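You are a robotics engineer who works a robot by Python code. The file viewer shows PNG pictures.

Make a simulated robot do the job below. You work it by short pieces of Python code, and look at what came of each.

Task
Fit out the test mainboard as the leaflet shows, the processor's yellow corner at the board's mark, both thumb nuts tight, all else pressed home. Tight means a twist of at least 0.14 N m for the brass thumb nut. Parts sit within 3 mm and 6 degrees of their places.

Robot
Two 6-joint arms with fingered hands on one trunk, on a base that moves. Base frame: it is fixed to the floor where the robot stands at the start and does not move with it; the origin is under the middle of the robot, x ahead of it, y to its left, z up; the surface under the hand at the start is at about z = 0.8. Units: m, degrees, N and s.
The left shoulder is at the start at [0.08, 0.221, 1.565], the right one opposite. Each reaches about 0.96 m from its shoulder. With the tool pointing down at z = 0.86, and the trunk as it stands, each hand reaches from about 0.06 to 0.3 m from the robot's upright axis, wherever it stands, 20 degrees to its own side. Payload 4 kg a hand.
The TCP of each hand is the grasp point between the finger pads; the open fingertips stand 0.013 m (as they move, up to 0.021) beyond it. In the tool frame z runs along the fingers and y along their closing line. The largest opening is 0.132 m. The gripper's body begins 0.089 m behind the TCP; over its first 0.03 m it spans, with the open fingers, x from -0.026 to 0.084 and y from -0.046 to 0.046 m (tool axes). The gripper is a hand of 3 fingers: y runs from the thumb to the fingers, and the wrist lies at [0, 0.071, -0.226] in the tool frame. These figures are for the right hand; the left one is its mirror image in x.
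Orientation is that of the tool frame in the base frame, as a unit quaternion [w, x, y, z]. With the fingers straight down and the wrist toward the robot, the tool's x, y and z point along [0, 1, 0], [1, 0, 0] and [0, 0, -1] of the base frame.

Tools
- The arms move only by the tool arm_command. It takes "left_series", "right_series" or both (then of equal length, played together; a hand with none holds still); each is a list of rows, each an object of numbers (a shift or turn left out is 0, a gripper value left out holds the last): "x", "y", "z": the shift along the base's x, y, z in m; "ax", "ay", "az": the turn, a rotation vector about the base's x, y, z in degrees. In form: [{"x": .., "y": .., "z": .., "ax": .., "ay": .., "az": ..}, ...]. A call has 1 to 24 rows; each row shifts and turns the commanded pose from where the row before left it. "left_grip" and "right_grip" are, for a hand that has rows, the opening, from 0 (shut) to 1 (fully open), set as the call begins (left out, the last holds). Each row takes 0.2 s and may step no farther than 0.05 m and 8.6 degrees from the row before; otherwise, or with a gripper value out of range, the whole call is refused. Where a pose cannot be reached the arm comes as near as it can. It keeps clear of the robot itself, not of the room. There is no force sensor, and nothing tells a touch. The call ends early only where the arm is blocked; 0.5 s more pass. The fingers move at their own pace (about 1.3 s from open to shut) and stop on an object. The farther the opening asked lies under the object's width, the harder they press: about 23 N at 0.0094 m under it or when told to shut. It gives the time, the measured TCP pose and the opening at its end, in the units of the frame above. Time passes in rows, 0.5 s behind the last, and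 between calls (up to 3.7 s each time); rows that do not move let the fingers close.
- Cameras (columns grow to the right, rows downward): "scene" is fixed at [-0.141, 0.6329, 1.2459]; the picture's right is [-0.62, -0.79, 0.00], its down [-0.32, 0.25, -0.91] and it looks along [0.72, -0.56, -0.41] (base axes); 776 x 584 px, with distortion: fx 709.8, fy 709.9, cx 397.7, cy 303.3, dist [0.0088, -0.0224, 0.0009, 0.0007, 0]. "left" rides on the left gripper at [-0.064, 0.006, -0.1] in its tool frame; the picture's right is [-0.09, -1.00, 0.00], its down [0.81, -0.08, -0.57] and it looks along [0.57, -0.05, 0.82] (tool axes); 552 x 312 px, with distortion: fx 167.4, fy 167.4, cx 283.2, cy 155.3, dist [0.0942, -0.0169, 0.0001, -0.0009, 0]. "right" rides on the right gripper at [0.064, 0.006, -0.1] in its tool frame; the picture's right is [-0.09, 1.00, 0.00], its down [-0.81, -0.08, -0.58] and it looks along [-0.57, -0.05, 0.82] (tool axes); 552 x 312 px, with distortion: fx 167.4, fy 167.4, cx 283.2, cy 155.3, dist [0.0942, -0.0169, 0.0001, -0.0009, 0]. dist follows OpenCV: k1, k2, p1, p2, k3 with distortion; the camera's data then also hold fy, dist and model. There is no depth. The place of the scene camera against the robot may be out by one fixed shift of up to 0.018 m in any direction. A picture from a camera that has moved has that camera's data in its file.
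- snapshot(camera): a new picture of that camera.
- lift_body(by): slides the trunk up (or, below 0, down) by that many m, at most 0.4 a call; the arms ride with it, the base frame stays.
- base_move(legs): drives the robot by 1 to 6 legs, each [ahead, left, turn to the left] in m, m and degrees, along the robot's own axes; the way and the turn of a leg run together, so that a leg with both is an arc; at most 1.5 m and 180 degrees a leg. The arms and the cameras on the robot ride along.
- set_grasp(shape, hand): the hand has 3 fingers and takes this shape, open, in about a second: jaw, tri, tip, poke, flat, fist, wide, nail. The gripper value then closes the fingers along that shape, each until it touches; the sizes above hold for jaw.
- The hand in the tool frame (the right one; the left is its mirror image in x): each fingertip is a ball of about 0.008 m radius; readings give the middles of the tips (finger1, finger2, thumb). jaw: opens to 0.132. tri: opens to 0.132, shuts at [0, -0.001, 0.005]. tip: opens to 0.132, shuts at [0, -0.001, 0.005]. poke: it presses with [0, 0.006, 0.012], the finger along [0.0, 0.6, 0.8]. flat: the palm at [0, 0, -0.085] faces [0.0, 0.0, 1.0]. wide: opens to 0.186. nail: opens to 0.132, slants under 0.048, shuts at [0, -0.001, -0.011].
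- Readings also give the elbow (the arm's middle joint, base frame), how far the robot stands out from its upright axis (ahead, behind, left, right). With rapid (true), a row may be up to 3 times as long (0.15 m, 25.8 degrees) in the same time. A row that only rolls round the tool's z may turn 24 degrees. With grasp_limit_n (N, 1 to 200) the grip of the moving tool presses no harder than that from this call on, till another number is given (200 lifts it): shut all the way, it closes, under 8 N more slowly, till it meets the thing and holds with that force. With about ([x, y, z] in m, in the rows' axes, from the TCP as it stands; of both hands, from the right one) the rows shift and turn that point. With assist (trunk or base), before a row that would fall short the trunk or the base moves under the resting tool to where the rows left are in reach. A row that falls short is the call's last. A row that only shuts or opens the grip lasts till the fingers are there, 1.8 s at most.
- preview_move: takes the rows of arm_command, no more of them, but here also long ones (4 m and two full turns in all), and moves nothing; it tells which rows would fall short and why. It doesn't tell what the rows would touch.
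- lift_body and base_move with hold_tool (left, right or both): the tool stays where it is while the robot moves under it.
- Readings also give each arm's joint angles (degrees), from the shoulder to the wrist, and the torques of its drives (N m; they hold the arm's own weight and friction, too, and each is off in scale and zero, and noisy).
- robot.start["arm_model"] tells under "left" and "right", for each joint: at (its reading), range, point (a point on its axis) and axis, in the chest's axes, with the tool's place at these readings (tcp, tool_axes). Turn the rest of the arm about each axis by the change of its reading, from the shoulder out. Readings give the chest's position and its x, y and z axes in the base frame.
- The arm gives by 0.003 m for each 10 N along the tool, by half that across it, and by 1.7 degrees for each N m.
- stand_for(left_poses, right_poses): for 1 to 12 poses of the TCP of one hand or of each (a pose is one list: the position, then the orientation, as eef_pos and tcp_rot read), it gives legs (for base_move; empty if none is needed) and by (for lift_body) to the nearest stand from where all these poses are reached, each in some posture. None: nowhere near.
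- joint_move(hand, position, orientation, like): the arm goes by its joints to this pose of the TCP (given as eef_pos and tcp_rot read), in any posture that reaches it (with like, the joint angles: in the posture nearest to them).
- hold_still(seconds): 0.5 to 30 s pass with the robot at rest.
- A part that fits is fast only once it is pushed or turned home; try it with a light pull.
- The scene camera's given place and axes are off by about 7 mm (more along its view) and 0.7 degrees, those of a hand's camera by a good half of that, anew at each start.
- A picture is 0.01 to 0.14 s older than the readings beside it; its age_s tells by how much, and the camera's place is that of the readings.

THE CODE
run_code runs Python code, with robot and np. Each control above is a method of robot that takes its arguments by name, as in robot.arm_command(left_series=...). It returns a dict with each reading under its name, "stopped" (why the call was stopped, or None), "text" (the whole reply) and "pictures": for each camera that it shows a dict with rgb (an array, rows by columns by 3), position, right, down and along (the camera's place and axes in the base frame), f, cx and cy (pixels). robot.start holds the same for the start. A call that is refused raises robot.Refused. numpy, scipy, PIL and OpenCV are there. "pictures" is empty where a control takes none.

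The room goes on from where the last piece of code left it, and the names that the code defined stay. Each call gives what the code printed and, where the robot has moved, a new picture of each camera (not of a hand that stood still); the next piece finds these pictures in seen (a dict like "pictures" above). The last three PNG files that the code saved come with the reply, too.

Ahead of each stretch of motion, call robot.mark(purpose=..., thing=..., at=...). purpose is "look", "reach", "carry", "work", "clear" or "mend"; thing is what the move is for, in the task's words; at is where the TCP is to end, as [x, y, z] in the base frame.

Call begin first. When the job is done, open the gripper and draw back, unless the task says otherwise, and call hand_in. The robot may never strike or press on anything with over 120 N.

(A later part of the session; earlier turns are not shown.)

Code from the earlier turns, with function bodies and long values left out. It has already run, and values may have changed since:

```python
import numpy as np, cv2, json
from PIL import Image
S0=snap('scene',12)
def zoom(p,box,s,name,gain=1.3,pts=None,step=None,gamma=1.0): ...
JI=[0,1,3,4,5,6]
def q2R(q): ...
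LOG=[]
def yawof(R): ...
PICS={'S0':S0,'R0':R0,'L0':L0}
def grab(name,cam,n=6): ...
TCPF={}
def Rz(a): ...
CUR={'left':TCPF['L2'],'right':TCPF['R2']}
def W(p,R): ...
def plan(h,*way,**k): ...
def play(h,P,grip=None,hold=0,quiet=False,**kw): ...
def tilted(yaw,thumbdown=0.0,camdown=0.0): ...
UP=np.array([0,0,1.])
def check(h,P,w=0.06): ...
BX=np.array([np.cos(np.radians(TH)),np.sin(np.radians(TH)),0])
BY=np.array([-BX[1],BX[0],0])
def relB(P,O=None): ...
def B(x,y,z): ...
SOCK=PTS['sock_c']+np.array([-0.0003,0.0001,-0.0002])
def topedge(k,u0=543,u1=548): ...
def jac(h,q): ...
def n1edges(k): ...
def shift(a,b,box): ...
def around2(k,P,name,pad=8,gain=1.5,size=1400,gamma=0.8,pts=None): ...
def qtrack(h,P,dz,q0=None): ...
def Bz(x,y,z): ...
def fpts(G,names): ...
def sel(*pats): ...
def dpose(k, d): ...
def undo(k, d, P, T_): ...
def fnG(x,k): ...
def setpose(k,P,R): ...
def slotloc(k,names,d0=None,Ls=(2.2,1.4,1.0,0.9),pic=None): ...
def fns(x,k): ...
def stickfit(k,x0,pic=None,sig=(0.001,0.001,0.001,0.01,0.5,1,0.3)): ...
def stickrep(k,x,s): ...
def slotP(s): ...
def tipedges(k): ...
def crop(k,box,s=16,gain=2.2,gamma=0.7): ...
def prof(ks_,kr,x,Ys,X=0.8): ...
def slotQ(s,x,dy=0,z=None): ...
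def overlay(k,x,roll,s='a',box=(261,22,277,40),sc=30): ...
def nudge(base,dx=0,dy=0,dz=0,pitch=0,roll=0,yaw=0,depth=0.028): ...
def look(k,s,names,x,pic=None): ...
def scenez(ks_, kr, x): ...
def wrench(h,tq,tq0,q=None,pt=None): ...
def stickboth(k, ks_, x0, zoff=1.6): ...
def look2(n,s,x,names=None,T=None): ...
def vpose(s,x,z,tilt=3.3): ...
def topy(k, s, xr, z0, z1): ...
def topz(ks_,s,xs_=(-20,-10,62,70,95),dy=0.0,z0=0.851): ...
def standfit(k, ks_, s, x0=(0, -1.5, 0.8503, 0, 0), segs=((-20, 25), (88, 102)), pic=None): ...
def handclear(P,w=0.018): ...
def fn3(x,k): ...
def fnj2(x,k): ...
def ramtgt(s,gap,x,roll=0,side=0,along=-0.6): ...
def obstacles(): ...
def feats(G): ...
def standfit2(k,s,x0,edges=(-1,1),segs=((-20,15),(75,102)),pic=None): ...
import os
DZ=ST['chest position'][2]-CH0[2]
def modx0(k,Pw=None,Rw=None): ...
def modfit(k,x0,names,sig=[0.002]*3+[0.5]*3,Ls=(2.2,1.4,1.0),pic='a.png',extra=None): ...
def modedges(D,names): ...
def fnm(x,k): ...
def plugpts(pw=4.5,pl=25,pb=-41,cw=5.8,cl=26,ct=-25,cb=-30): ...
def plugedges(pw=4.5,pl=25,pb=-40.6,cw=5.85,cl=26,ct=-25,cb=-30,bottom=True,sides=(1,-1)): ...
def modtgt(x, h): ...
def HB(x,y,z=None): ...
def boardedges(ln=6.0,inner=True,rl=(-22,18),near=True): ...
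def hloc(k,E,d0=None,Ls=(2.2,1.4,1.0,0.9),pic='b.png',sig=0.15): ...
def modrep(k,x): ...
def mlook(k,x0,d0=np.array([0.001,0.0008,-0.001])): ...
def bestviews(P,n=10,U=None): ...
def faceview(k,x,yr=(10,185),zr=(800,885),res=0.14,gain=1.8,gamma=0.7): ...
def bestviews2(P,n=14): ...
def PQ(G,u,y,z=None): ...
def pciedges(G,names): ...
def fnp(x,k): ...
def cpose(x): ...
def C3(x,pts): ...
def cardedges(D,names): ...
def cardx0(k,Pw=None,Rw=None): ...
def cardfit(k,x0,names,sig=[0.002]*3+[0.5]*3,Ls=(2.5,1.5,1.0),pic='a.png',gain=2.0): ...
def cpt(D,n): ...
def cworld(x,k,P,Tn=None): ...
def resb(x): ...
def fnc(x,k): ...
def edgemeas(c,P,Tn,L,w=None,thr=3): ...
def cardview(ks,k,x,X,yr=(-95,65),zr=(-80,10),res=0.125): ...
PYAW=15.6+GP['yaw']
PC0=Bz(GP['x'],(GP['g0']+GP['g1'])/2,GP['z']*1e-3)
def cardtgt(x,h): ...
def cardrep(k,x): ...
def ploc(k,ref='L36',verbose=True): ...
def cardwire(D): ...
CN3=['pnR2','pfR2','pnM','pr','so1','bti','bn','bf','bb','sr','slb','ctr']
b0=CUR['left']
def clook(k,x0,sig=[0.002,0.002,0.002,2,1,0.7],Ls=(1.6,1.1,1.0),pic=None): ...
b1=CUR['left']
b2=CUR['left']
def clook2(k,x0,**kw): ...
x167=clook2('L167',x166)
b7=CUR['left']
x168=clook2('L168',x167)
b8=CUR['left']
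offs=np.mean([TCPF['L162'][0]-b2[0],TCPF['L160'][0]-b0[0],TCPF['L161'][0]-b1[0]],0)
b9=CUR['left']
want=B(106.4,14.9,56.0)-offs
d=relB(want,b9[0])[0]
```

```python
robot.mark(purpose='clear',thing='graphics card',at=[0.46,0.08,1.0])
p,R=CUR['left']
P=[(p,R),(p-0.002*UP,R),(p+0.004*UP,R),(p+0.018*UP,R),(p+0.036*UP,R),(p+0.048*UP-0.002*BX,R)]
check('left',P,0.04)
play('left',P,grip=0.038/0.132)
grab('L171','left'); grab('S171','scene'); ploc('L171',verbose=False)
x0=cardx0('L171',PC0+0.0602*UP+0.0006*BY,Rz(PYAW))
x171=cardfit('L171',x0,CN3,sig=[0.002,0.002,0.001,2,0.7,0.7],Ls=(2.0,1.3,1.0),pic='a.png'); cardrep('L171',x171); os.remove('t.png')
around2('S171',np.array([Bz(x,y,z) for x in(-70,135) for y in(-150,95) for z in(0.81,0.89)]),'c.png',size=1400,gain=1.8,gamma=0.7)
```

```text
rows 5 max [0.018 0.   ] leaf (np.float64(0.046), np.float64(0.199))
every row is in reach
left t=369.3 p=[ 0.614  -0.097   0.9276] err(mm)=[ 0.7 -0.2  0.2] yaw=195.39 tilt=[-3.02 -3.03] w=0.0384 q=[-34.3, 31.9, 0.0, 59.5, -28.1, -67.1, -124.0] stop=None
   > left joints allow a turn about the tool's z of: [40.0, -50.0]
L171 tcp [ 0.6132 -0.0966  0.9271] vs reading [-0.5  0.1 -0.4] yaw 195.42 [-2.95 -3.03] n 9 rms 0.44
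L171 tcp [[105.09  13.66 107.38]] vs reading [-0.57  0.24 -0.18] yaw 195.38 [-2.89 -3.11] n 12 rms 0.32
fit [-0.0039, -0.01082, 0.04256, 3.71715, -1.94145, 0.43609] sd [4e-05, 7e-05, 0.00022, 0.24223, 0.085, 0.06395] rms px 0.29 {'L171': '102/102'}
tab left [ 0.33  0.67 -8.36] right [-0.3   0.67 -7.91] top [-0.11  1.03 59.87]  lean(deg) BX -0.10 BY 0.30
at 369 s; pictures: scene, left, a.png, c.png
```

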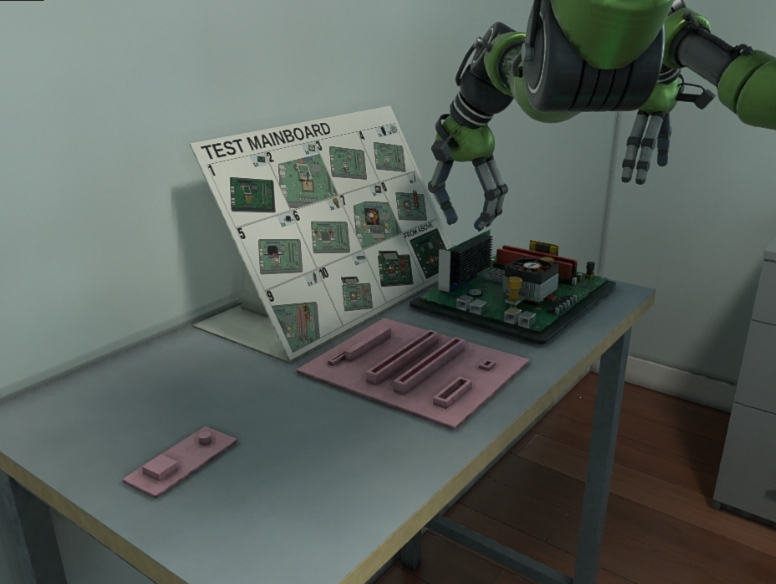

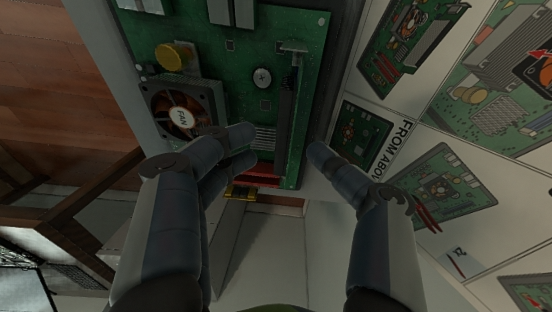

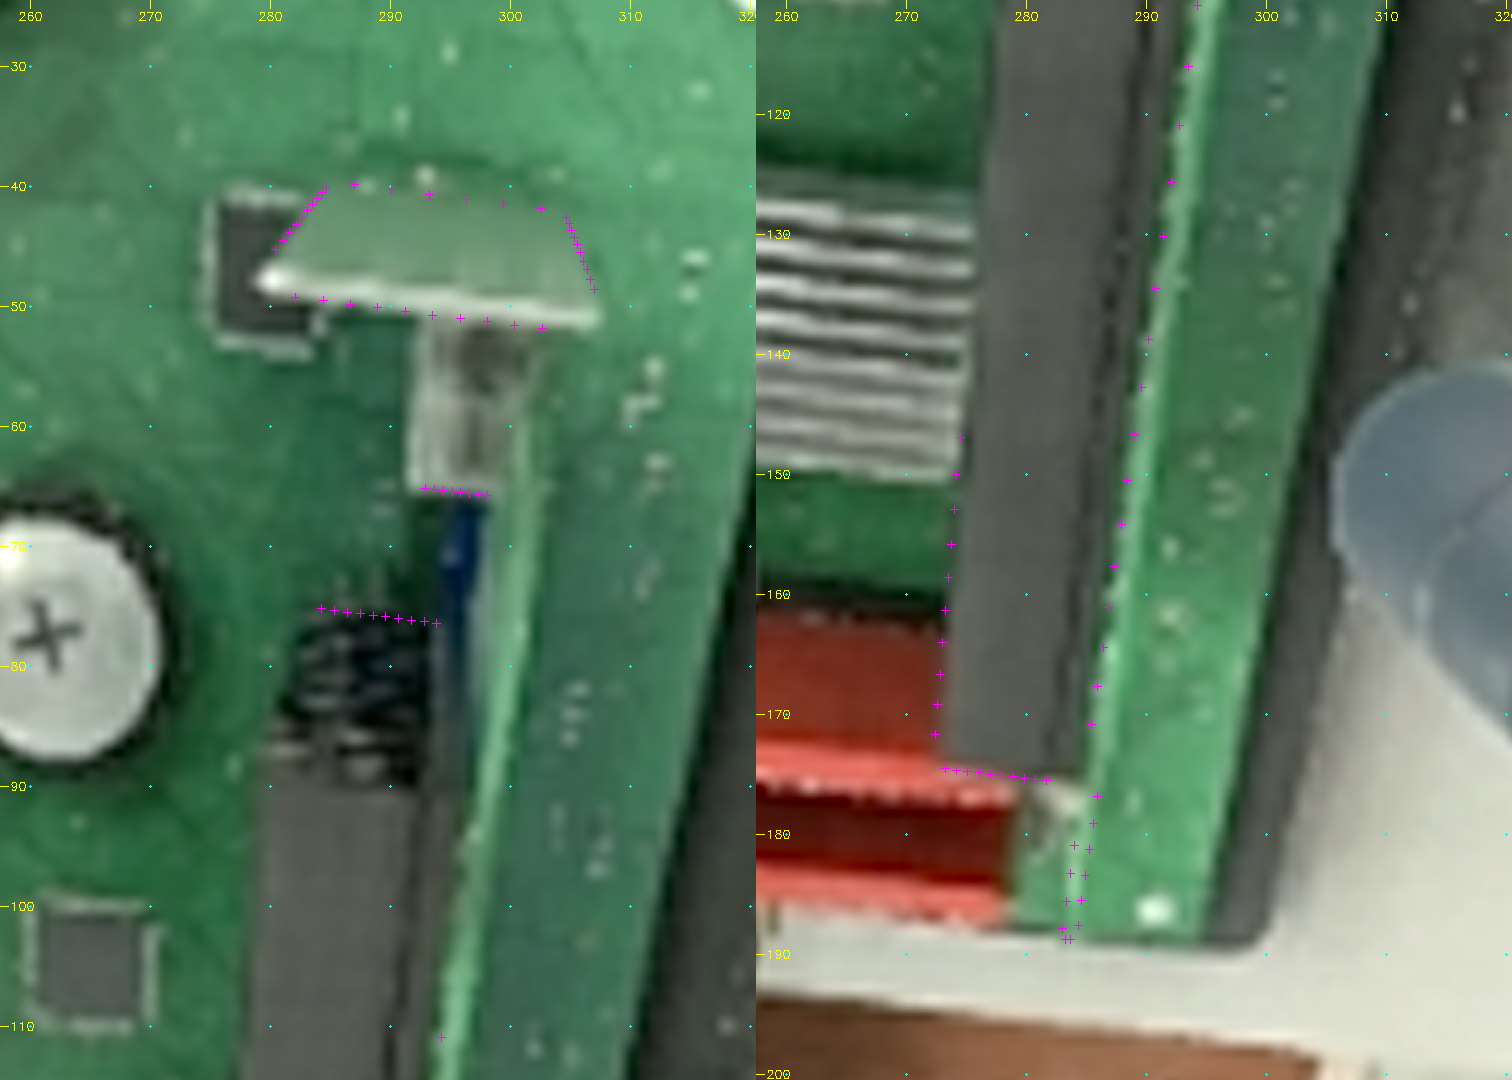

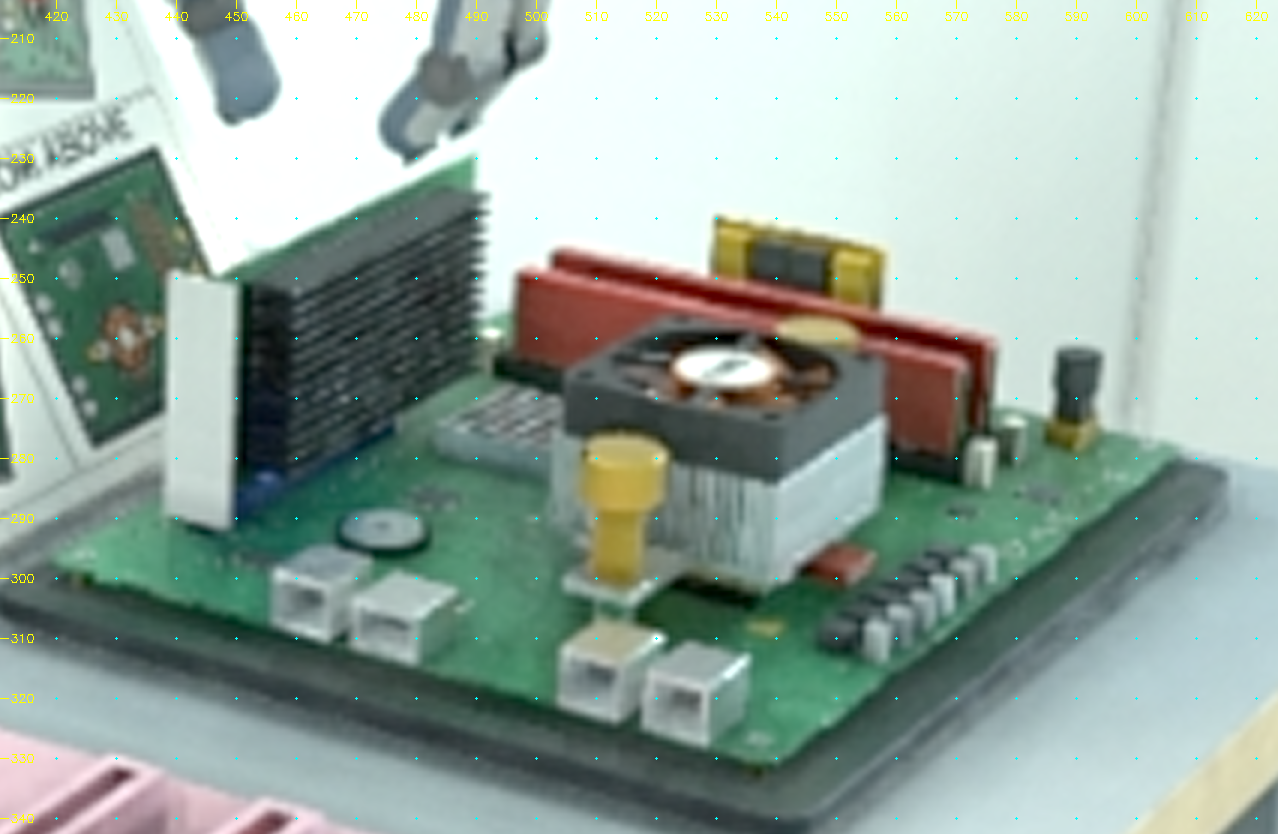

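```python
P=plan('left',W([0.585,-0.07,0.975],tilted(196,2)),W([0.50,0.02,1.02],tilted(200,0)),blend=0.03)
check('left',P,0.132); print(qtrack('left',P,DZ).round(0)[[0,-1]])
robot.mark(purpose='clear',thing='graphics card',at=[0.50,0.02,1.02])
play('left',P,grip=1.0)
grab('L172','left'); grab('S172','scene'); grab('R172','right')
Q=np.array([Bz(x,y,z) for x in(-70,135) for y in(-150,95) for z in(0.81,0.88)])
around2('L172',Q,'a.png',size=1300,gain=1.8,gamma=0.7)
around2('R172',Q,'b.png',size=1300,gain=1.8,gamma=0.7)
```

```text
rows 7 max [0.038 1.309] leaf (np.float64(0.032), np.float64(0.167))
every row is in reach
[[ -34.   33.    0.   58.  -29.  -67. -123.    0.]
 [ -33.    9.    0.  108.  -31.  -90. -135.    0.]]
left t=371.1 p=[0.5    0.0204 1.0195] err(mm)=[ 0.   0.4 -0.5] yaw=199.95 tilt=[ 0.22 -0.29] w=0.1317 q=[-32.6, 8.7, 0.0, 108.8, -30.7, -90.1, -134.9] stop=None
   > left joints allow a turn about the tool's z of: [30.0, -40.0]
at 371 s; pictures: scene, left, a.png, b.png
```

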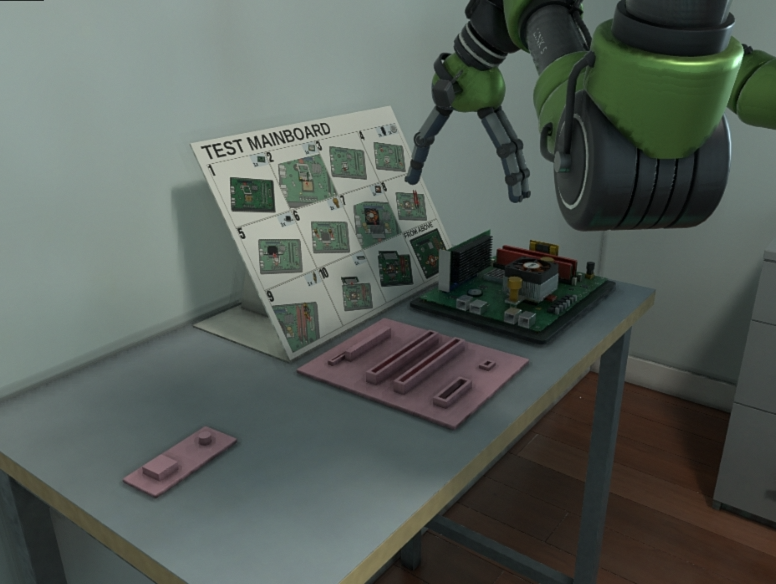

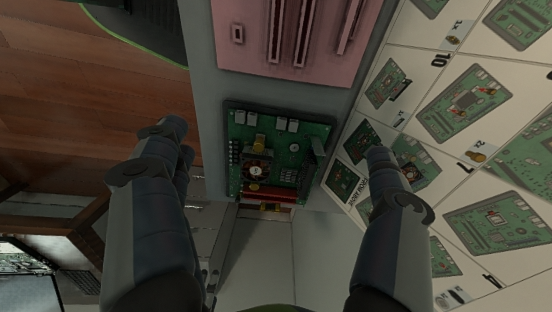

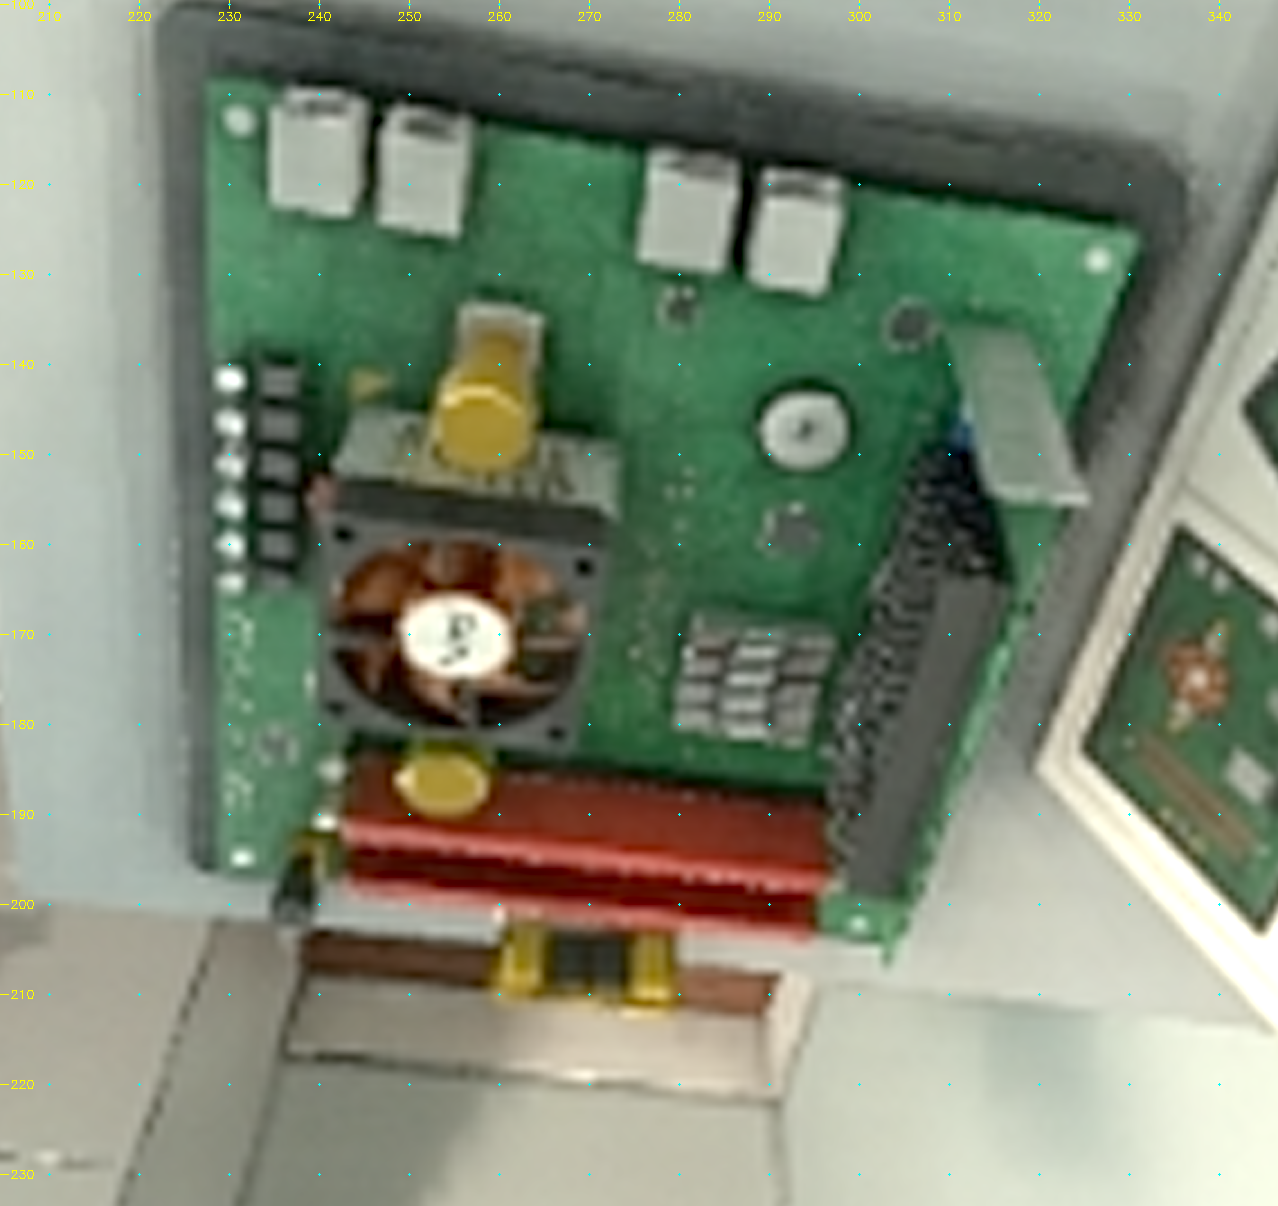

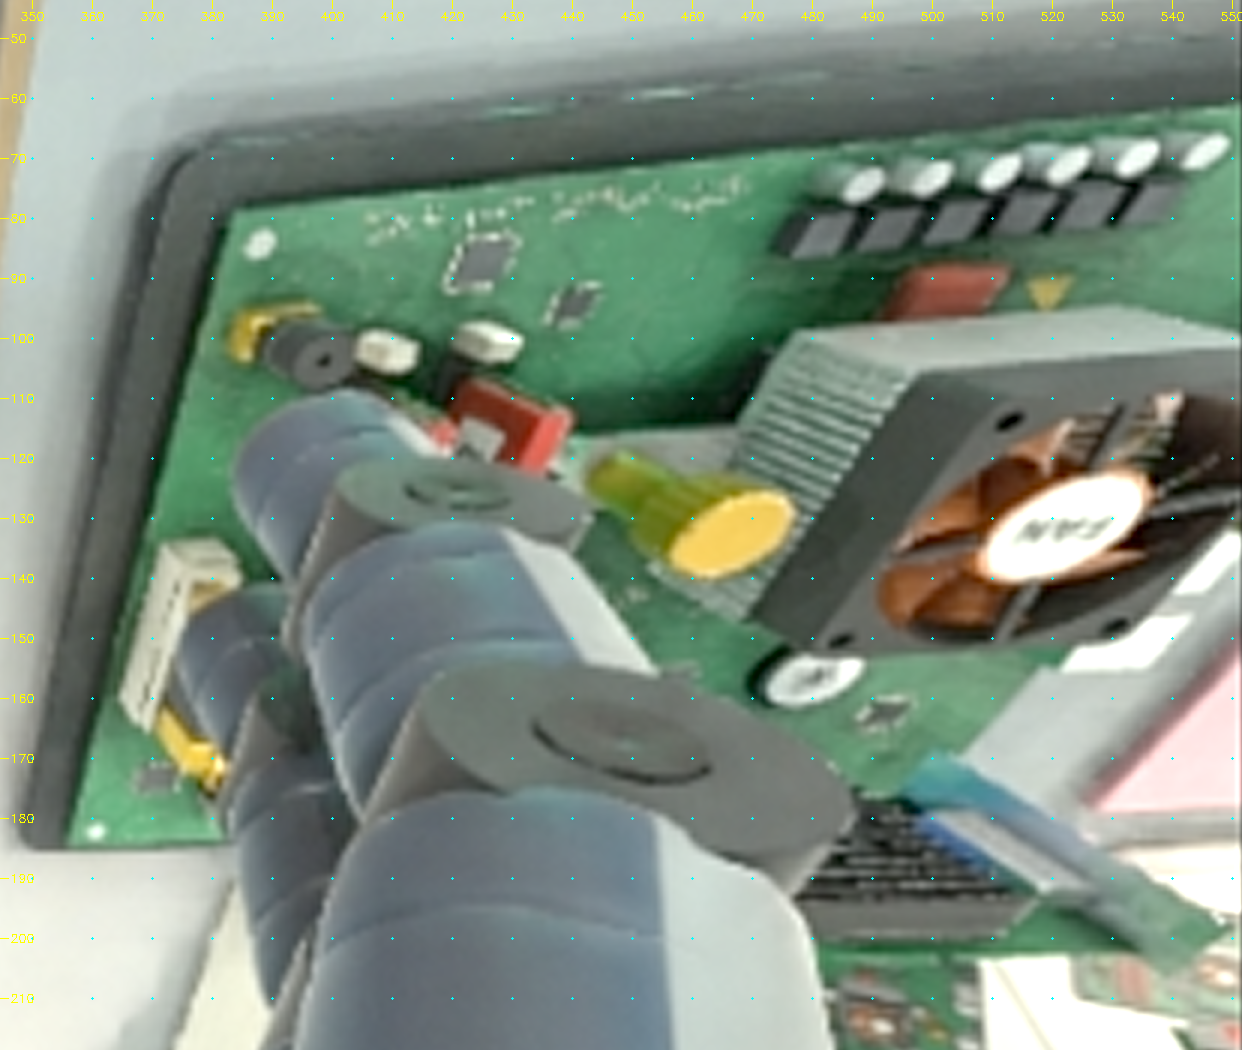

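```python
for nm,box in dict(nut1=(505,273,524,302),fan=(524,260,545,272),beeper=(584,258,597,280),cell=(465,286,484,297),ports=(502,306,538,328),leaflet=(200,130,330,170)).items():
    try: print(nm,np.round(shift(PICS['S107'],PICS['S172'],box),2))
    except Exception as e:
        try: print(nm,np.round(shift('S107','S172',box),2))
        except Exception as e2: print(nm,e,e2)
for l in LOG:
    if 'time' in l and 110<l['time']<240 and 'left_joint torques' in l:
        print(l['time'],'L w %.4f q7 %.0f t7 %.2f | R w %.4f q7 %.0f t7 %.2f'%(l['left_width'],l['left_joint angles'][6],l['left_joint torques'][6],l['right_width'],l['right_joint angles'][6],l['right_joint torques'][6]))
a=PICS['S0']['rgb'] if 'S0' in PICS else S0['rgb']
Image.fromarray(np.clip(np.hstack([a,PICS['S172']['rgb']])*1.5,0,255).astype(np.uint8)).save('a.png')
```

```text
nut1 unhashable type: 'dict' setting an array element with a sequence. The requested array has an inhomogeneous shape after 1 dimensions. The detected shape was (2,) + inhomogeneous part.
fan unhashable type: 'dict' setting an array element with a sequence. The requested array has an inhomogeneous shape after 1 dimensions. The detected shape was (2,) + inhomogeneous part.
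beeper unhashable type: 'dict' setting an array element with a sequence. The requested array has an inhomogeneous shape after 1 dimensions. The detected shape was (2,) + inhomogeneous part.
cell unhashable type: 'dict' setting an array element with a sequence. The requested array has an inhomogeneous shape after 1 dimensions. The detected shape was (2,) + inhomogeneous part.
ports unhashable type: 'dict' setting an array element with a sequence. The requested array has an inhomogeneous shape after 1 dimensions. The detected shape was (2,) + inhomogeneous part.
leaflet unhashable type: 'dict' setting an array element with a sequence. The requested array has an inhomogeneous shape after 1 dimensions. The detected shape was (2,) + inhomogeneous part.
112.0 L w 0.0106 q7 64 t7 0.12 | R w 0.0174 q7 -158 t7 -0.20
114.7 L w 0.0204 q7 162 t7 0.34 | R w 0.0174 q7 -158 t7 -0.24
117.3 L w 0.0121 q7 62 t7 0.33 | R w 0.0174 q7 -158 t7 -0.19
119.0 L w 0.0224 q7 167 t7 0.23 | R w 0.0174 q7 -158 t7 -0.16
120.5 L w 0.0222 q7 166 t7 0.41 | R w 0.0174 q7 -156 t7 -0.23
123.8 L w 0.0138 q7 31 t7 0.05 | R w 0.0174 q7 -156 t7 -0.17
126.3 L w 0.0138 q7 -156 t7 0.23 | R w 0.0174 q7 -156 t7 -0.23
130.1 L w 0.0218 q7 166 t7 0.39 | R w 0.0174 q7 -156 t7 -0.19
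132.7 L w 0.0138 q7 25 t7 0.05 | R w 0.0174 q7 -156 t7 -0.24
134.5 L w 0.0138 q7 -67 t7 0.03 | R w 0.0174 q7 -156 t7 -0.20
136.0 L w 0.0138 q7 -149 t7 0.12 | R w 0.0174 q7 -156 t7 -0.19
139.5 L w 0.0223 q7 166 t7 0.21 | R w 0.0174 q7 -156 t7 -0.25
142.3 L w 0.0150 q7 52 t7 0.23 | R w 0.0174 q7 -156 t7 -0.23
144.3 L w 0.0149 q7 -67 t7 0.09 | R w 0.0174 q7 -156 t7 -0.24
145.8 L w 0.0143 q7 -149 t7 0.26 | R w 0.0174 q7 -156 t7 -0.20
149.6 L w 0.0216 q7 166 t7 0.27 | R w 0.0174 q7 -156 t7 -0.26
152.6 L w 0.0142 q7 24 t7 0.01 | R w 0.0174 q7 -156 t7 -0.27
154.4 L w 0.0142 q7 -68 t7 -0.20 | R w 0.0174 q7 -156 t7 -0.15
155.8 L w 0.0143 q7 -115 t7 -0.20 | R w 0.0174 q7 -156 t7 -0.17
160.7 L w 0.0295 q7 -155 t7 0.25 | R w 0.0174 q7 -156 t7 -0.23
162.0 L w 0.0295 q7 -153 t7 0.32 | R w 0.0174 q7 -156 t7 -0.21
162.7 L w 0.0295 q7 -152 t7 0.25 | R w 0.0174 q7 -156 t7 -0.23
164.2 L w 0.0122 q7 -152 t7 0.31 | R w 0.0174 q7 -156 t7 -0.22
169.9 L w 0.0106 q7 -109 t7 0.19 | R w 0.0174 q7 -156 t7 -0.22
170.9 L w 0.0106 q7 -110 t7 0.31 | R w 0.0174 q7 -156 t7 -0.22
171.8 L w 0.0108 q7 -108 t7 0.47 | R w 0.0174 q7 -156 t7 -0.19
172.9 L w 0.0108 q7 -133 t7 0.52 | R w 0.0174 q7 -156 t7 -0.17
173.9 L w 0.0203 q7 -134 t7 0.25 | R w 0.0174 q7 -156 t7 -0.19
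176.1 L w 0.0219 q7 -134 t7 0.22 | R w 0.0174 q7 -150 t7 -0.27
182.0 L w 0.0850 q7 -30 t7 0.27 | R w 0.0260 q7 -162 t7 -0.24
183.2 L w 0.0850 q7 -30 t7 0.31 | R w 0.0261 q7 -162 t7 -0.17
183.8 L w 0.0850 q7 -30 t7 0.29 | R w 0.0261 q7 -163 t7 -0.16
188.7 L w 0.0850 q7 -30 t7 0.26 | R w 0.0117 q7 161 t7 -0.01
192.5 L w 0.0850 q7 -30 t7 0.21 | R w 0.0212 q7 -165 t7 0.04
197.8 L w 0.0850 q7 -30 t7 0.29 | R w 0.0098 q7 169 t7 0.12
201.8 L w 0.0850 q7 -30 t7 0.21 | R w 0.0217 q7 -166 t7 -0.06
206.8 L w 0.0850 q7 -30 t7 0.25 | R w 0.0100 q7 169 t7 0.14
210.8 L w 0.0850 q7 -30 t7 0.20 | R w 0.0217 q7 -165 t7 0.01
215.9 L w 0.0850 q7 -30 t7 0.20 | R w 0.0095 q7 169 t7 -0.06
219.9 L w 0.0850 q7 -30 t7 0.24 | R w 0.0213 q7 -165 t7 0.10
223.2 L w 0.0850 q7 -31 t7 0.26 | R w 0.0100 q7 -24 t7 -0.37
226.1 L w 0.0850 q7 -30 t7 0.24 | R w 0.0083 q7 168 t7 0.92
230.3 L w 0.0850 q7 -30 t7 0.20 | R w 0.0229 q7 -165 t7 0.01
232.8 L w 0.0850 q7 -30 t7 0.26 | R w 0.0260 q7 -156 t7 -0.22
236.3 L w 0.0850 q7 -30 t7 0.27 | R w 0.0090 q7 -23 t7 -0.44
at 371 s; pictures: a.png
```

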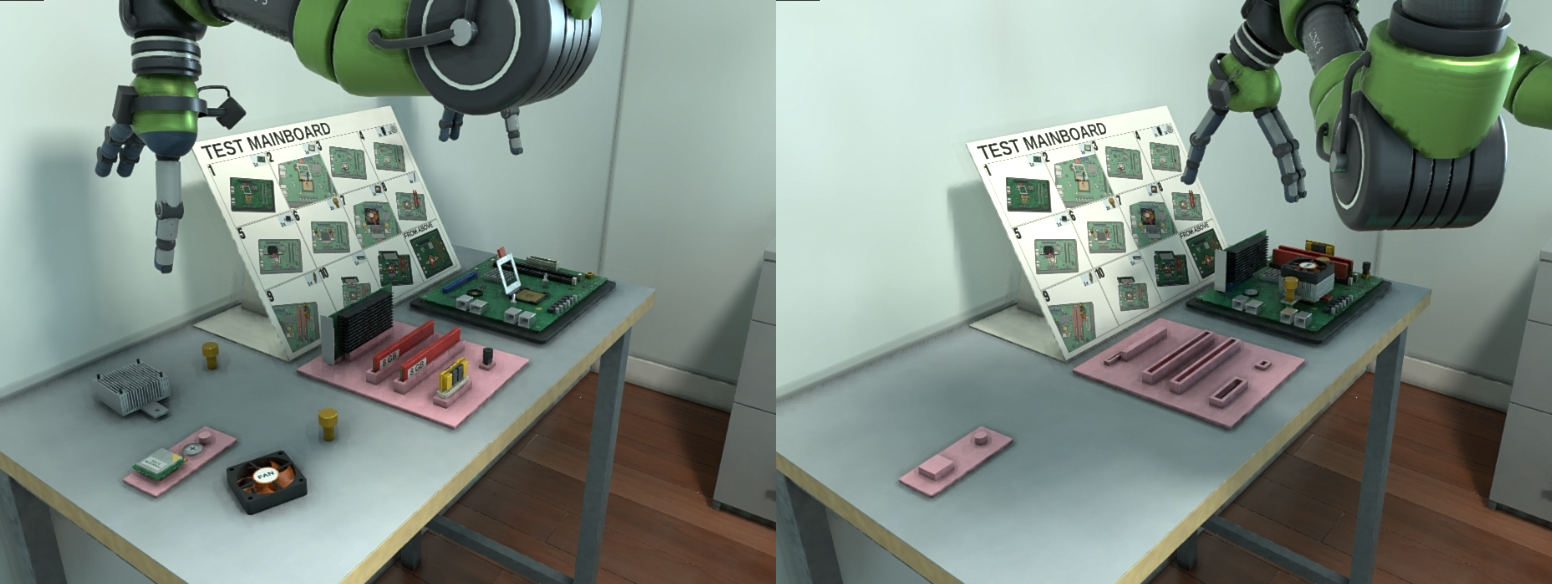

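```python
for l in LOG:
    if 'time' in l and 183<l['time']<242 and 'right_joint torques' in l:
        print(l['time'],'yaw %.0f'%yawof(q2R(l['right_tcp_rot'])),l['right_eef_pos'],l['right_width'],l['right_joint angles'],l['right_joint torques'])
```

```text
183.2 yaw 174 [0.5321, -0.1885, 0.869] 0.0261 [-5.8, 2.1, 0.0, 77.2, -11.2, -40.1, -162.5] [0.16, 9.67, 0.15, 4.81, -0.14, 0.62, -0.17]
183.8 yaw 174 [0.5317, -0.1883, 0.8685] 0.0261 [-5.9, 2.3, 0.0, 77.0, -11.1, -40.2, -162.6] [0.77, 8.6, 0.16, 3.43, 0.29, 0.85, -0.16]
188.7 yaw 194 [0.5318, -0.1882, 0.8644] 0.0117 [-2.4, 2.3, 0.0, 76.3, 12.0, -39.6, 161.3] [-0.65, 7.89, 0.13, 5.41, 0.59, 0.2, -0.01]
192.5 yaw 177 [0.5313, -0.1874, 0.8656] 0.0212 [-5.9, 2.2, 0.0, 76.8, -10.1, -39.8, -165.3] [-0.52, 7.85, 0.14, 4.75, 0.84, 0.15, 0.04]
197.8 yaw 190 [0.532, -0.1877, 0.8646] 0.0098 [-3.0, 2.1, 0.0, 76.6, 7.6, -38.8, 169.1] [-1.67, 10.06, 0.3, 6.25, 1.08, 0.74, 0.12]
201.8 yaw 176 [0.5312, -0.189, 0.8644] 0.0217 [-5.7, 2.1, 0.0, 76.6, -9.5, -39.3, -165.6] [0.31, 8.41, 0.38, 5.38, 0.75, 0.31, -0.06]
206.8 yaw 190 [0.5311, -0.1856, 0.8639] 0.01 [-3.1, 2.1, 0.0, 76.4, 7.9, -38.5, 168.8] [-2.24, 9.74, 0.13, 5.91, 1.22, 0.62, 0.14]
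210.8 yaw 176 [0.5314, -0.1864, 0.8652] 0.0217 [-5.9, 2.3, 0.0, 76.4, -10.1, -39.6, -165.2] [-0.63, 8.18, 0.25, 5.29, 0.98, 0.26, 0.01]
215.9 yaw 190 [0.5313, -0.1868, 0.8631] 0.0095 [-3.2, 2.0, 0.0, 76.5, 7.4, -38.6, 168.9] [0.08, 11.31, 0.21, 6.37, 0.58, 0.51, -0.06]
219.9 yaw 176 [0.5309, -0.1878, 0.8655] 0.0213 [-6.0, 2.3, 0.0, 76.5, -10.2, -39.7, -165.0] [-0.89, 8.17, 0.3, 4.78, 1.06, 0.21, 0.1]
223.2 yaw 34 [0.5288, -0.1886, 0.8643] 0.01 [-8.2, 27.3, 0.0, 40.9, -16.9, -104.7, -24.3] [-0.95, 18.46, 0.41, 4.6, 1.17, -1.13, -0.37]
226.1 yaw 190 [0.534, -0.1889, 0.8645] 0.0083 [-2.8, 2.2, 0.0, 76.5, 8.3, -38.4, 168.0] [-6.65, 5.39, 0.38, 4.58, 3.28, -1.4, 0.92]
230.3 yaw 176 [0.5318, -0.1871, 0.8648] 0.0229 [-5.8, 2.2, 0.0, 76.6, -9.9, -39.4, -165.1] [-0.15, 8.26, 0.06, 5.69, 0.79, 0.34, 0.01]
232.8 yaw 184 [0.503, -0.0868, 0.8636] 0.026 [-20.3, 1.1, 0.0, 77.4, -15.8, -40.3, -155.5] [1.27, 10.24, 0.35, 5.7, -0.14, 0.75, -0.22]
236.3 yaw 45 [0.5006, -0.092, 0.864] 0.009 [-21.2, 25.8, 0.0, 43.1, -15.9, -106.2, -22.8] [-2.58, 17.11, 0.04, 4.76, 2.18, -0.97, -0.44]
240.4 yaw 135 [0.573, -0.364, 0.897] 0.03 [11.9, 12.2, 0.0, 69.4, -27.3, -49.4, -135.0] [0.68, 13.57, 0.09, 6.28, -0.33, 0.48, -0.18]
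241.7 yaw 135 [0.574, -0.3612, 0.8972] 0.03 [11.7, 12.1, 0.0, 69.6, -27.4, -49.5, -134.9] [0.72, 13.32, 0.06, 6.13, -0.29, 0.56, -0.24]
at 371 s; pictures: none, as the robot has not moved
```

```python
def entry(t): return [l for l in LOG if l.get('time')==t][0]
def wz(h,t,base):
    l=entry(t); q=l[h+'_joint angles']; d=(np.array(l[h+'_joint torques'])-np.mean([entry(b)[h+'_joint torques'] for b in base],0))[JI]
    J=jac(h,q); s=np.array([0.7,0.9,0.6,0.25,0.2,0.08]); pr=np.array([20,20,20,0.15,0.15,1.0])
    A=np.vstack([J/s[:,None],np.diag(1/pr)]); w=np.linalg.lstsq(A,np.r_[d/s,np.zeros(6)],rcond=None)[0]
    return w.round(2),np.sqrt(np.linalg.inv(A.T@A)[5,5]).round(2)
print('nut2 last stroke',wz('right',226.1,[188.7,197.8,206.8,215.9]))
for t in(154.4,155.8): print('nut1',t,wz('left',t,[134.5,144.3]) if t==154.4 else wz('left',t,[134.5,144.3,136.0,145.8]))
print([ (k,topedge(k)) for k in ['S82','S83','S84','S85','S86','S87','S88','S89','S90','S91','S92','S93','S94','S96','S107'] if k in PICS and not isinstance((lambda k:None)(k),str)] if False else '')
for k in ['S83','S85','S87','S89','S90','S91','S92','S93','S94','S95','S96']:
    try: print(k,topedge(k),end='; ')
    except Exception as e: print(k,'-',end='; ')
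print()
for nm,box in dict(nut1=(505,273,524,302),fan=(524,260,545,272),beeper=(584,258,597,280),cell=(465,286,484,297),ports=(502,306,538,328),leaflet=(200,130,330,170)).items():
    try: print(nm,shift('S113','S172',box))
    except Exception as e: print(nm,'x')
```

```text
nut2 last stroke (array([-8.91, 10.98,  3.39,  0.01,  0.  ,  0.4 ]), np.float64(0.16))
nut1 154.4 (array([-2.32,  3.71,  2.7 , -0.  ,  0.01,  0.09]), np.float64(0.12))
nut1 155.8 (array([-1.5 ,  3.37,  0.18, -0.02, -0.03, -0.  ]), np.float64(0.12))

S83 255.44; S85 255.75; S87 256.21; S89 256.45; S90 256.51; S91 254.74; S92 251.08; S93 256.67; S94 256.67; S95 -; S96 251.0; 
nut1 (array([ 0.02, -0.02]), 0.982)
fan (array([-0.02, -0.02]), 0.999)
beeper (array([-0.05,  0.02]), 0.997)
cell (array([0.21, 0.16]), 0.941)
ports (array([-0.1 ,  0.07]), 0.986)
leaflet (array([-0., -0.]), 0.999)
at 371 s; pictures: none, as the robot has not moved
```

```python
for k in ['S56','S58','S60','S62','S64','S66','S68','S70','S71','S72','S80','S81','S84','S88','S90','S93','S94','S95','S96','S98','S100','S101','S107','S113','S140','S172']:
    try: print(k,n1edges(k)[:2],end='; ')
    except Exception as e: print(k,'-',end='; ')
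print()
for l in LOG:
    if 'time' in l and 120<l['time']<162: print(l['time'],l['left_shape'],'yaw %.0f'%yawof(q2R(l['left_tcp_rot'])),l['left_width'],np.round(np.array(l['left_fingertips'])*1e3,1).tolist())
for l in LOG:
    if 'time' in l and 210<l['time']<241: print(l['time'],l['right_shape'],'yaw %.0f'%yawof(q2R(l['right_tcp_rot'])),l['right_width'],np.round(np.array(l['right_fingertips'])*1e3,1).tolist())
ims=[]
for k in ['L68','L69','L70','R89','R91','R92','R95','R96']:
    if k in PICS:
        zoom(PICS[k],(250,112,320,182),6,'t.png',gain=1.7,gamma=0.8); im=np.array(Image.open('t.png')); cv2.putText(im,k,(40,45),0,0.8,(255,0,0),2); ims.append(im)
os.remove('t.png')
while len(ims)%4: ims.append(ims[0]*0)
Image.fromarray(np.vstack([np.hstack(ims[i:i+4]) for i in range(0,len(ims),4)])).save('a.png')
```

```text
S56 -; S58 -; S60 -; S62 -; S64 -; S66 -; S68 -; S70 -; S71 -; S72 -; S80 -; S81 -; S84 -; S88 -; S90 -; S93 -; S94 -; S95 -; S96 -; S98 -; S100 -; S101 -; S107 -; S113 -; S140 -; S172 -; 
120.5 jaw yaw 134 0.0222 [[-12.3, 17.7, 4.7], [12.0, 18.5, 4.7], [-0.7, -20.1, 3.7]]
123.8 jaw yaw 356 0.0138 [[-11.0, 12.5, 4.4], [11.6, 12.5, 3.7], [-0.3, -14.5, 2.6]]
126.3 jaw yaw 160 0.0138 [[-11.0, 12.5, 4.4], [12.0, 10.8, 3.5], [-0.3, -14.5, 2.6]]
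130.1 jaw yaw 135 0.0218 [[-12.7, 18.0, 5.3], [11.9, 18.9, 5.5], [0.4, -17.6, 3.2]]
132.7 jaw yaw 350 0.0138 [[-11.9, 13.4, 4.2], [12.3, 12.0, 4.7], [0.2, -12.0, 3.0]]
134.5 jaw yaw 250 0.0138 [[-11.9, 13.4, 4.2], [12.5, 11.1, 4.5], [0.2, -12.0, 3.0]]
136.0 jaw yaw 165 0.0138 [[-11.9, 13.4, 4.2], [12.5, 11.1, 4.5], [0.2, -12.0, 3.0]]
139.5 jaw yaw 134 0.0223 [[-11.9, 17.6, 3.9], [11.7, 15.5, 3.5], [0.3, -15.6, 1.5]]
142.3 jaw yaw 20 0.015 [[-13.0, 12.9, 3.6], [12.2, 12.1, 4.3], [-0.4, -13.3, 1.5]]
144.3 jaw yaw 251 0.0149 [[-13.0, 12.9, 3.6], [12.2, 10.8, 4.4], [-0.4, -13.3, 1.5]]
145.8 jaw yaw 165 0.0143 [[-13.0, 12.9, 3.6], [12.2, 10.8, 4.4], [-0.4, -13.3, 1.5]]
149.6 jaw yaw 134 0.0216 [[-11.3, 17.7, 4.8], [11.9, 15.2, 4.8], [0.5, -16.3, 1.6]]
152.6 jaw yaw 350 0.0142 [[-12.2, 11.7, 5.3], [12.0, 11.1, 4.2], [-0.2, -13.8, 1.7]]
154.4 jaw yaw 250 0.0142 [[-12.2, 11.7, 5.3], [12.0, 11.1, 4.2], [-0.2, -13.8, 1.7]]
155.8 jaw yaw 195 0.0143 [[-12.2, 11.3, 4.9], [11.9, 10.2, 3.9], [-0.2, -13.8, 1.7]]
160.7 jaw yaw 207 0.0295 [[-11.8, 21.6, 5.3], [11.8, 22.8, 4.5], [-0.2, -22.8, 4.0]]
210.8 jaw yaw 176 0.0217 [[12.6, 19.9, 6.1], [-12.6, 19.4, 4.9], [0.1, -21.3, 3.7]]
215.9 jaw yaw 190 0.0095 [[12.5, 11.6, 5.0], [-11.9, 9.6, 4.8], [-0.5, -13.8, 3.2]]
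219.9 jaw yaw 176 0.0213 [[12.1, 20.0, 5.4], [-11.8, 18.7, 5.8], [0.2, -20.7, 4.0]]
223.2 jaw yaw 34 0.01 [[11.6, 11.0, 4.3], [-12.5, 10.3, 4.9], [0.0, -14.1, 3.7]]
226.1 jaw yaw 190 0.0083 [[11.0, -2.8, -0.4], [-12.3, 16.9, 6.0], [-0.6, -11.4, 2.2]]
230.3 jaw yaw 176 0.0229 [[12.3, 19.4, 7.2], [-11.9, 21.0, 4.6], [0.3, -20.7, 4.2]]
232.8 jaw yaw 184 0.026 [[12.7, 20.5, 6.4], [-13.2, 22.4, 6.4], [-0.5, -22.9, 4.1]]
236.3 jaw yaw 45 0.009 [[11.5, 14.1, 6.7], [-12.1, 7.8, 4.7], [-0.8, -13.2, 3.2]]
240.4 jaw yaw 135 0.03 [[12.2, 23.1, 5.3], [-12.5, 22.4, 5.7], [-0.1, -23.6, 3.5]]
at 371 s; pictures: a.png
```

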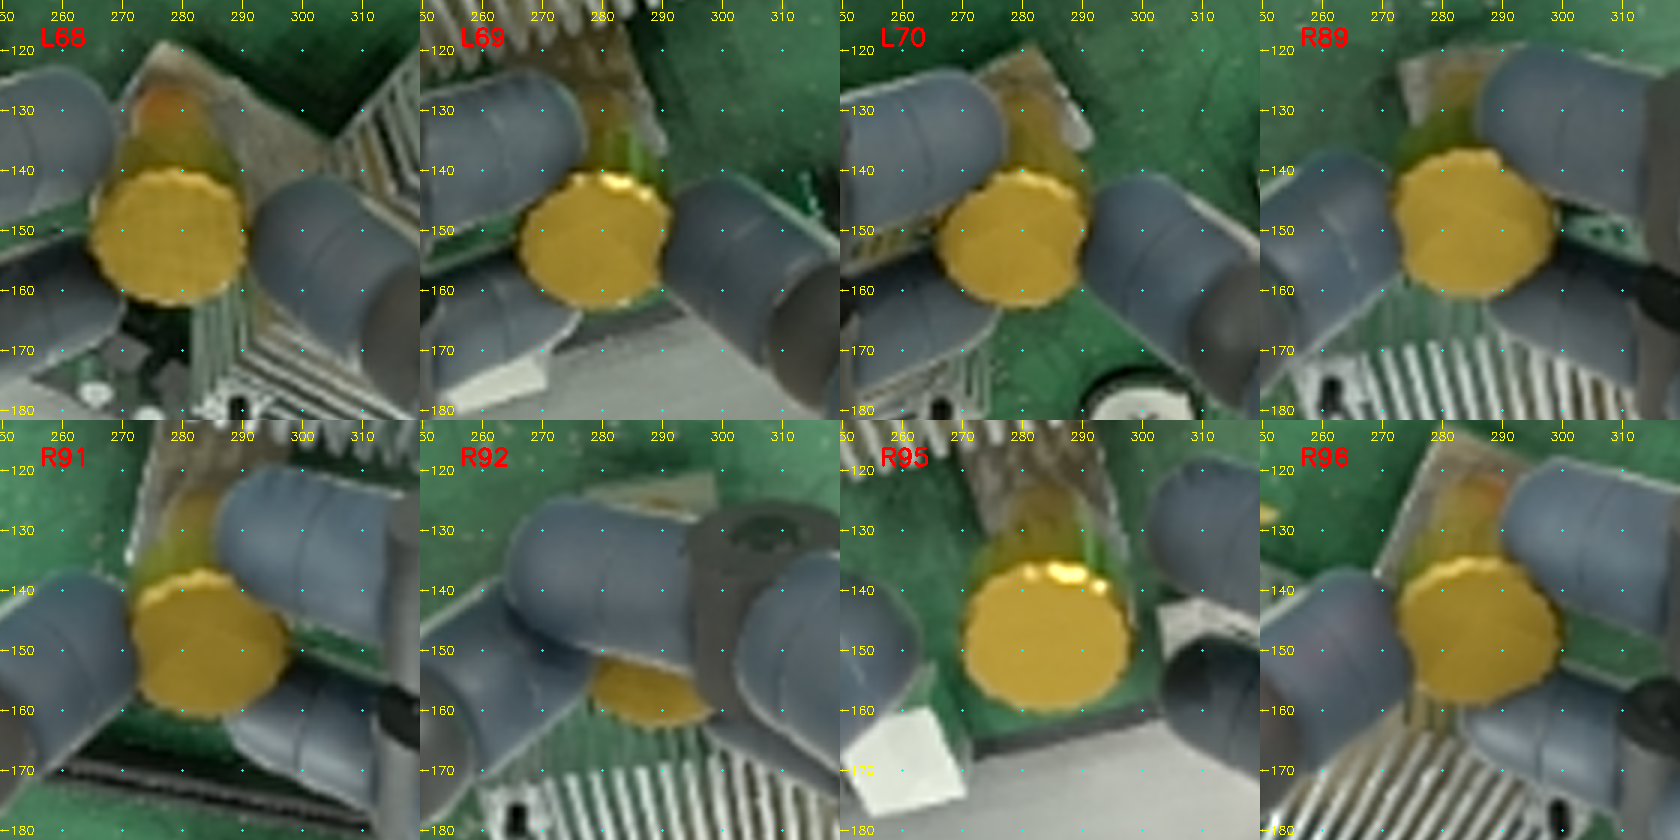

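```python
def n1(k):
    im=PICS[k]['f32']; a=(im[270:306,512:516,0]-im[270:306,512:516,2]).mean(1)
    i=np.where((a[:-1]<15)&(a[1:]>=15))[0][0]; top=270+i+(15-a[i])/(a[i+1]-a[i])
    j=np.where((a[:-1]>20)&(a[1:]<=20))[0][-1]; bot=270+j+(a[j]-20)/(a[j]-a[j+1])
    return round(float(top),2),round(float(bot),2)
for k in [k for k in PICS if k[0]=='S' and k[1:].isdigit() and (54<=int(k[1:])<=113 or int(k[1:])>170)]:
    try: print(k,n1(k),end='; ')
    except Exception as e: print(k,'-',end='; ')
ims=[]
for k in ['S60','S64','S68','S72','S94','S98','S113','S172']:
    zoom(PICS[k],(500,270,530,312),12,'t.png',gain=1.8,gamma=0.8,step=5); im=np.array(Image.open('t.png')); cv2.putText(im,k,(40,45),0,0.8,(255,0,0),2); ims.append(im)
os.remove('t.png')
Image.fromarray(np.vstack([np.hstack(ims[i:i+4]) for i in range(0,len(ims),4)])).save('a.png')
```

```text
S54 (274.66, 298.8); S55 (275.65, 298.92); S56 (274.7, 298.99); S57 (279.9, 298.9); S58 (275.38, 299.17); S59 (290.03, 299.43); S60 (285.53, 299.4); S61 (275.98, 299.52); S62 (275.4, 299.78); S63 (290.99, 299.76); S64 (283.88, 299.76); S65 (275.7, 300.15); S66 (275.78, 300.19); S67 (290.98, 300.21); S68 (284.34, 300.1); S69 (277.13, 300.38); S70 (276.26, 300.7); S71 (276.51, 300.55); S72 (276.2, 300.76); S76 (276.4, 300.76); S77 (276.35, 300.79); S78 (276.38, 300.79); S79 (276.22, 300.6); S80 (276.15, 300.77); S81 (276.25, 300.76); S82 (276.25, 300.84); S83 (276.41, 300.63); S84 (276.27, 300.72); S85 (276.38, 300.66); S86 (276.25, 300.79); S87 (276.39, 300.72); S88 (276.35, 300.77); S89 (276.31, 300.75); S90 (276.18, 300.79); S91 (276.38, 300.77); S92 (276.26, 300.78); S93 (276.21, 300.8); S94 (276.21, 300.8); S95 (276.32, 300.71); S96 (276.61, 300.8); S98 (276.31, 300.7); S100 (276.28, 300.75); S101 (276.55, 300.9); S105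 (275.91, 300.66); S106 (275.88, 300.77); S107 (275.92, 300.77); S108 (275.82, 300.77); S109 (275.7, 300.77); S110 (275.7, 300.74); S113 (275.68, 300.73); S171 (275.82, 300.75); S172 (275.71, 300.7);
at 371 s; pictures: a.png
```

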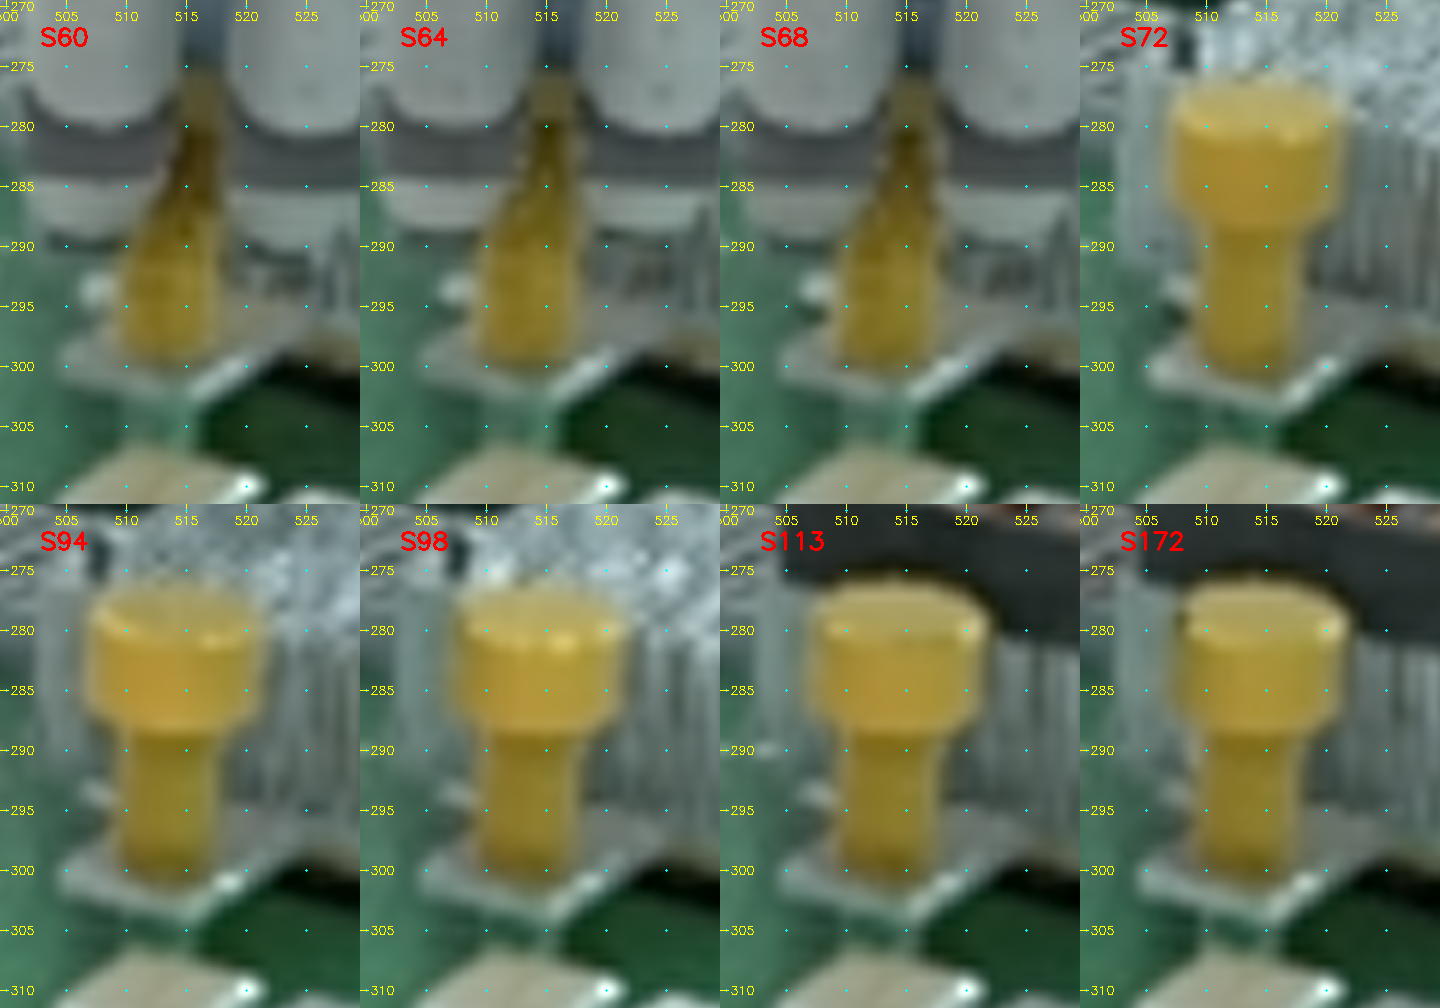

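Request:
hand_in()

```text
Handed in.
```

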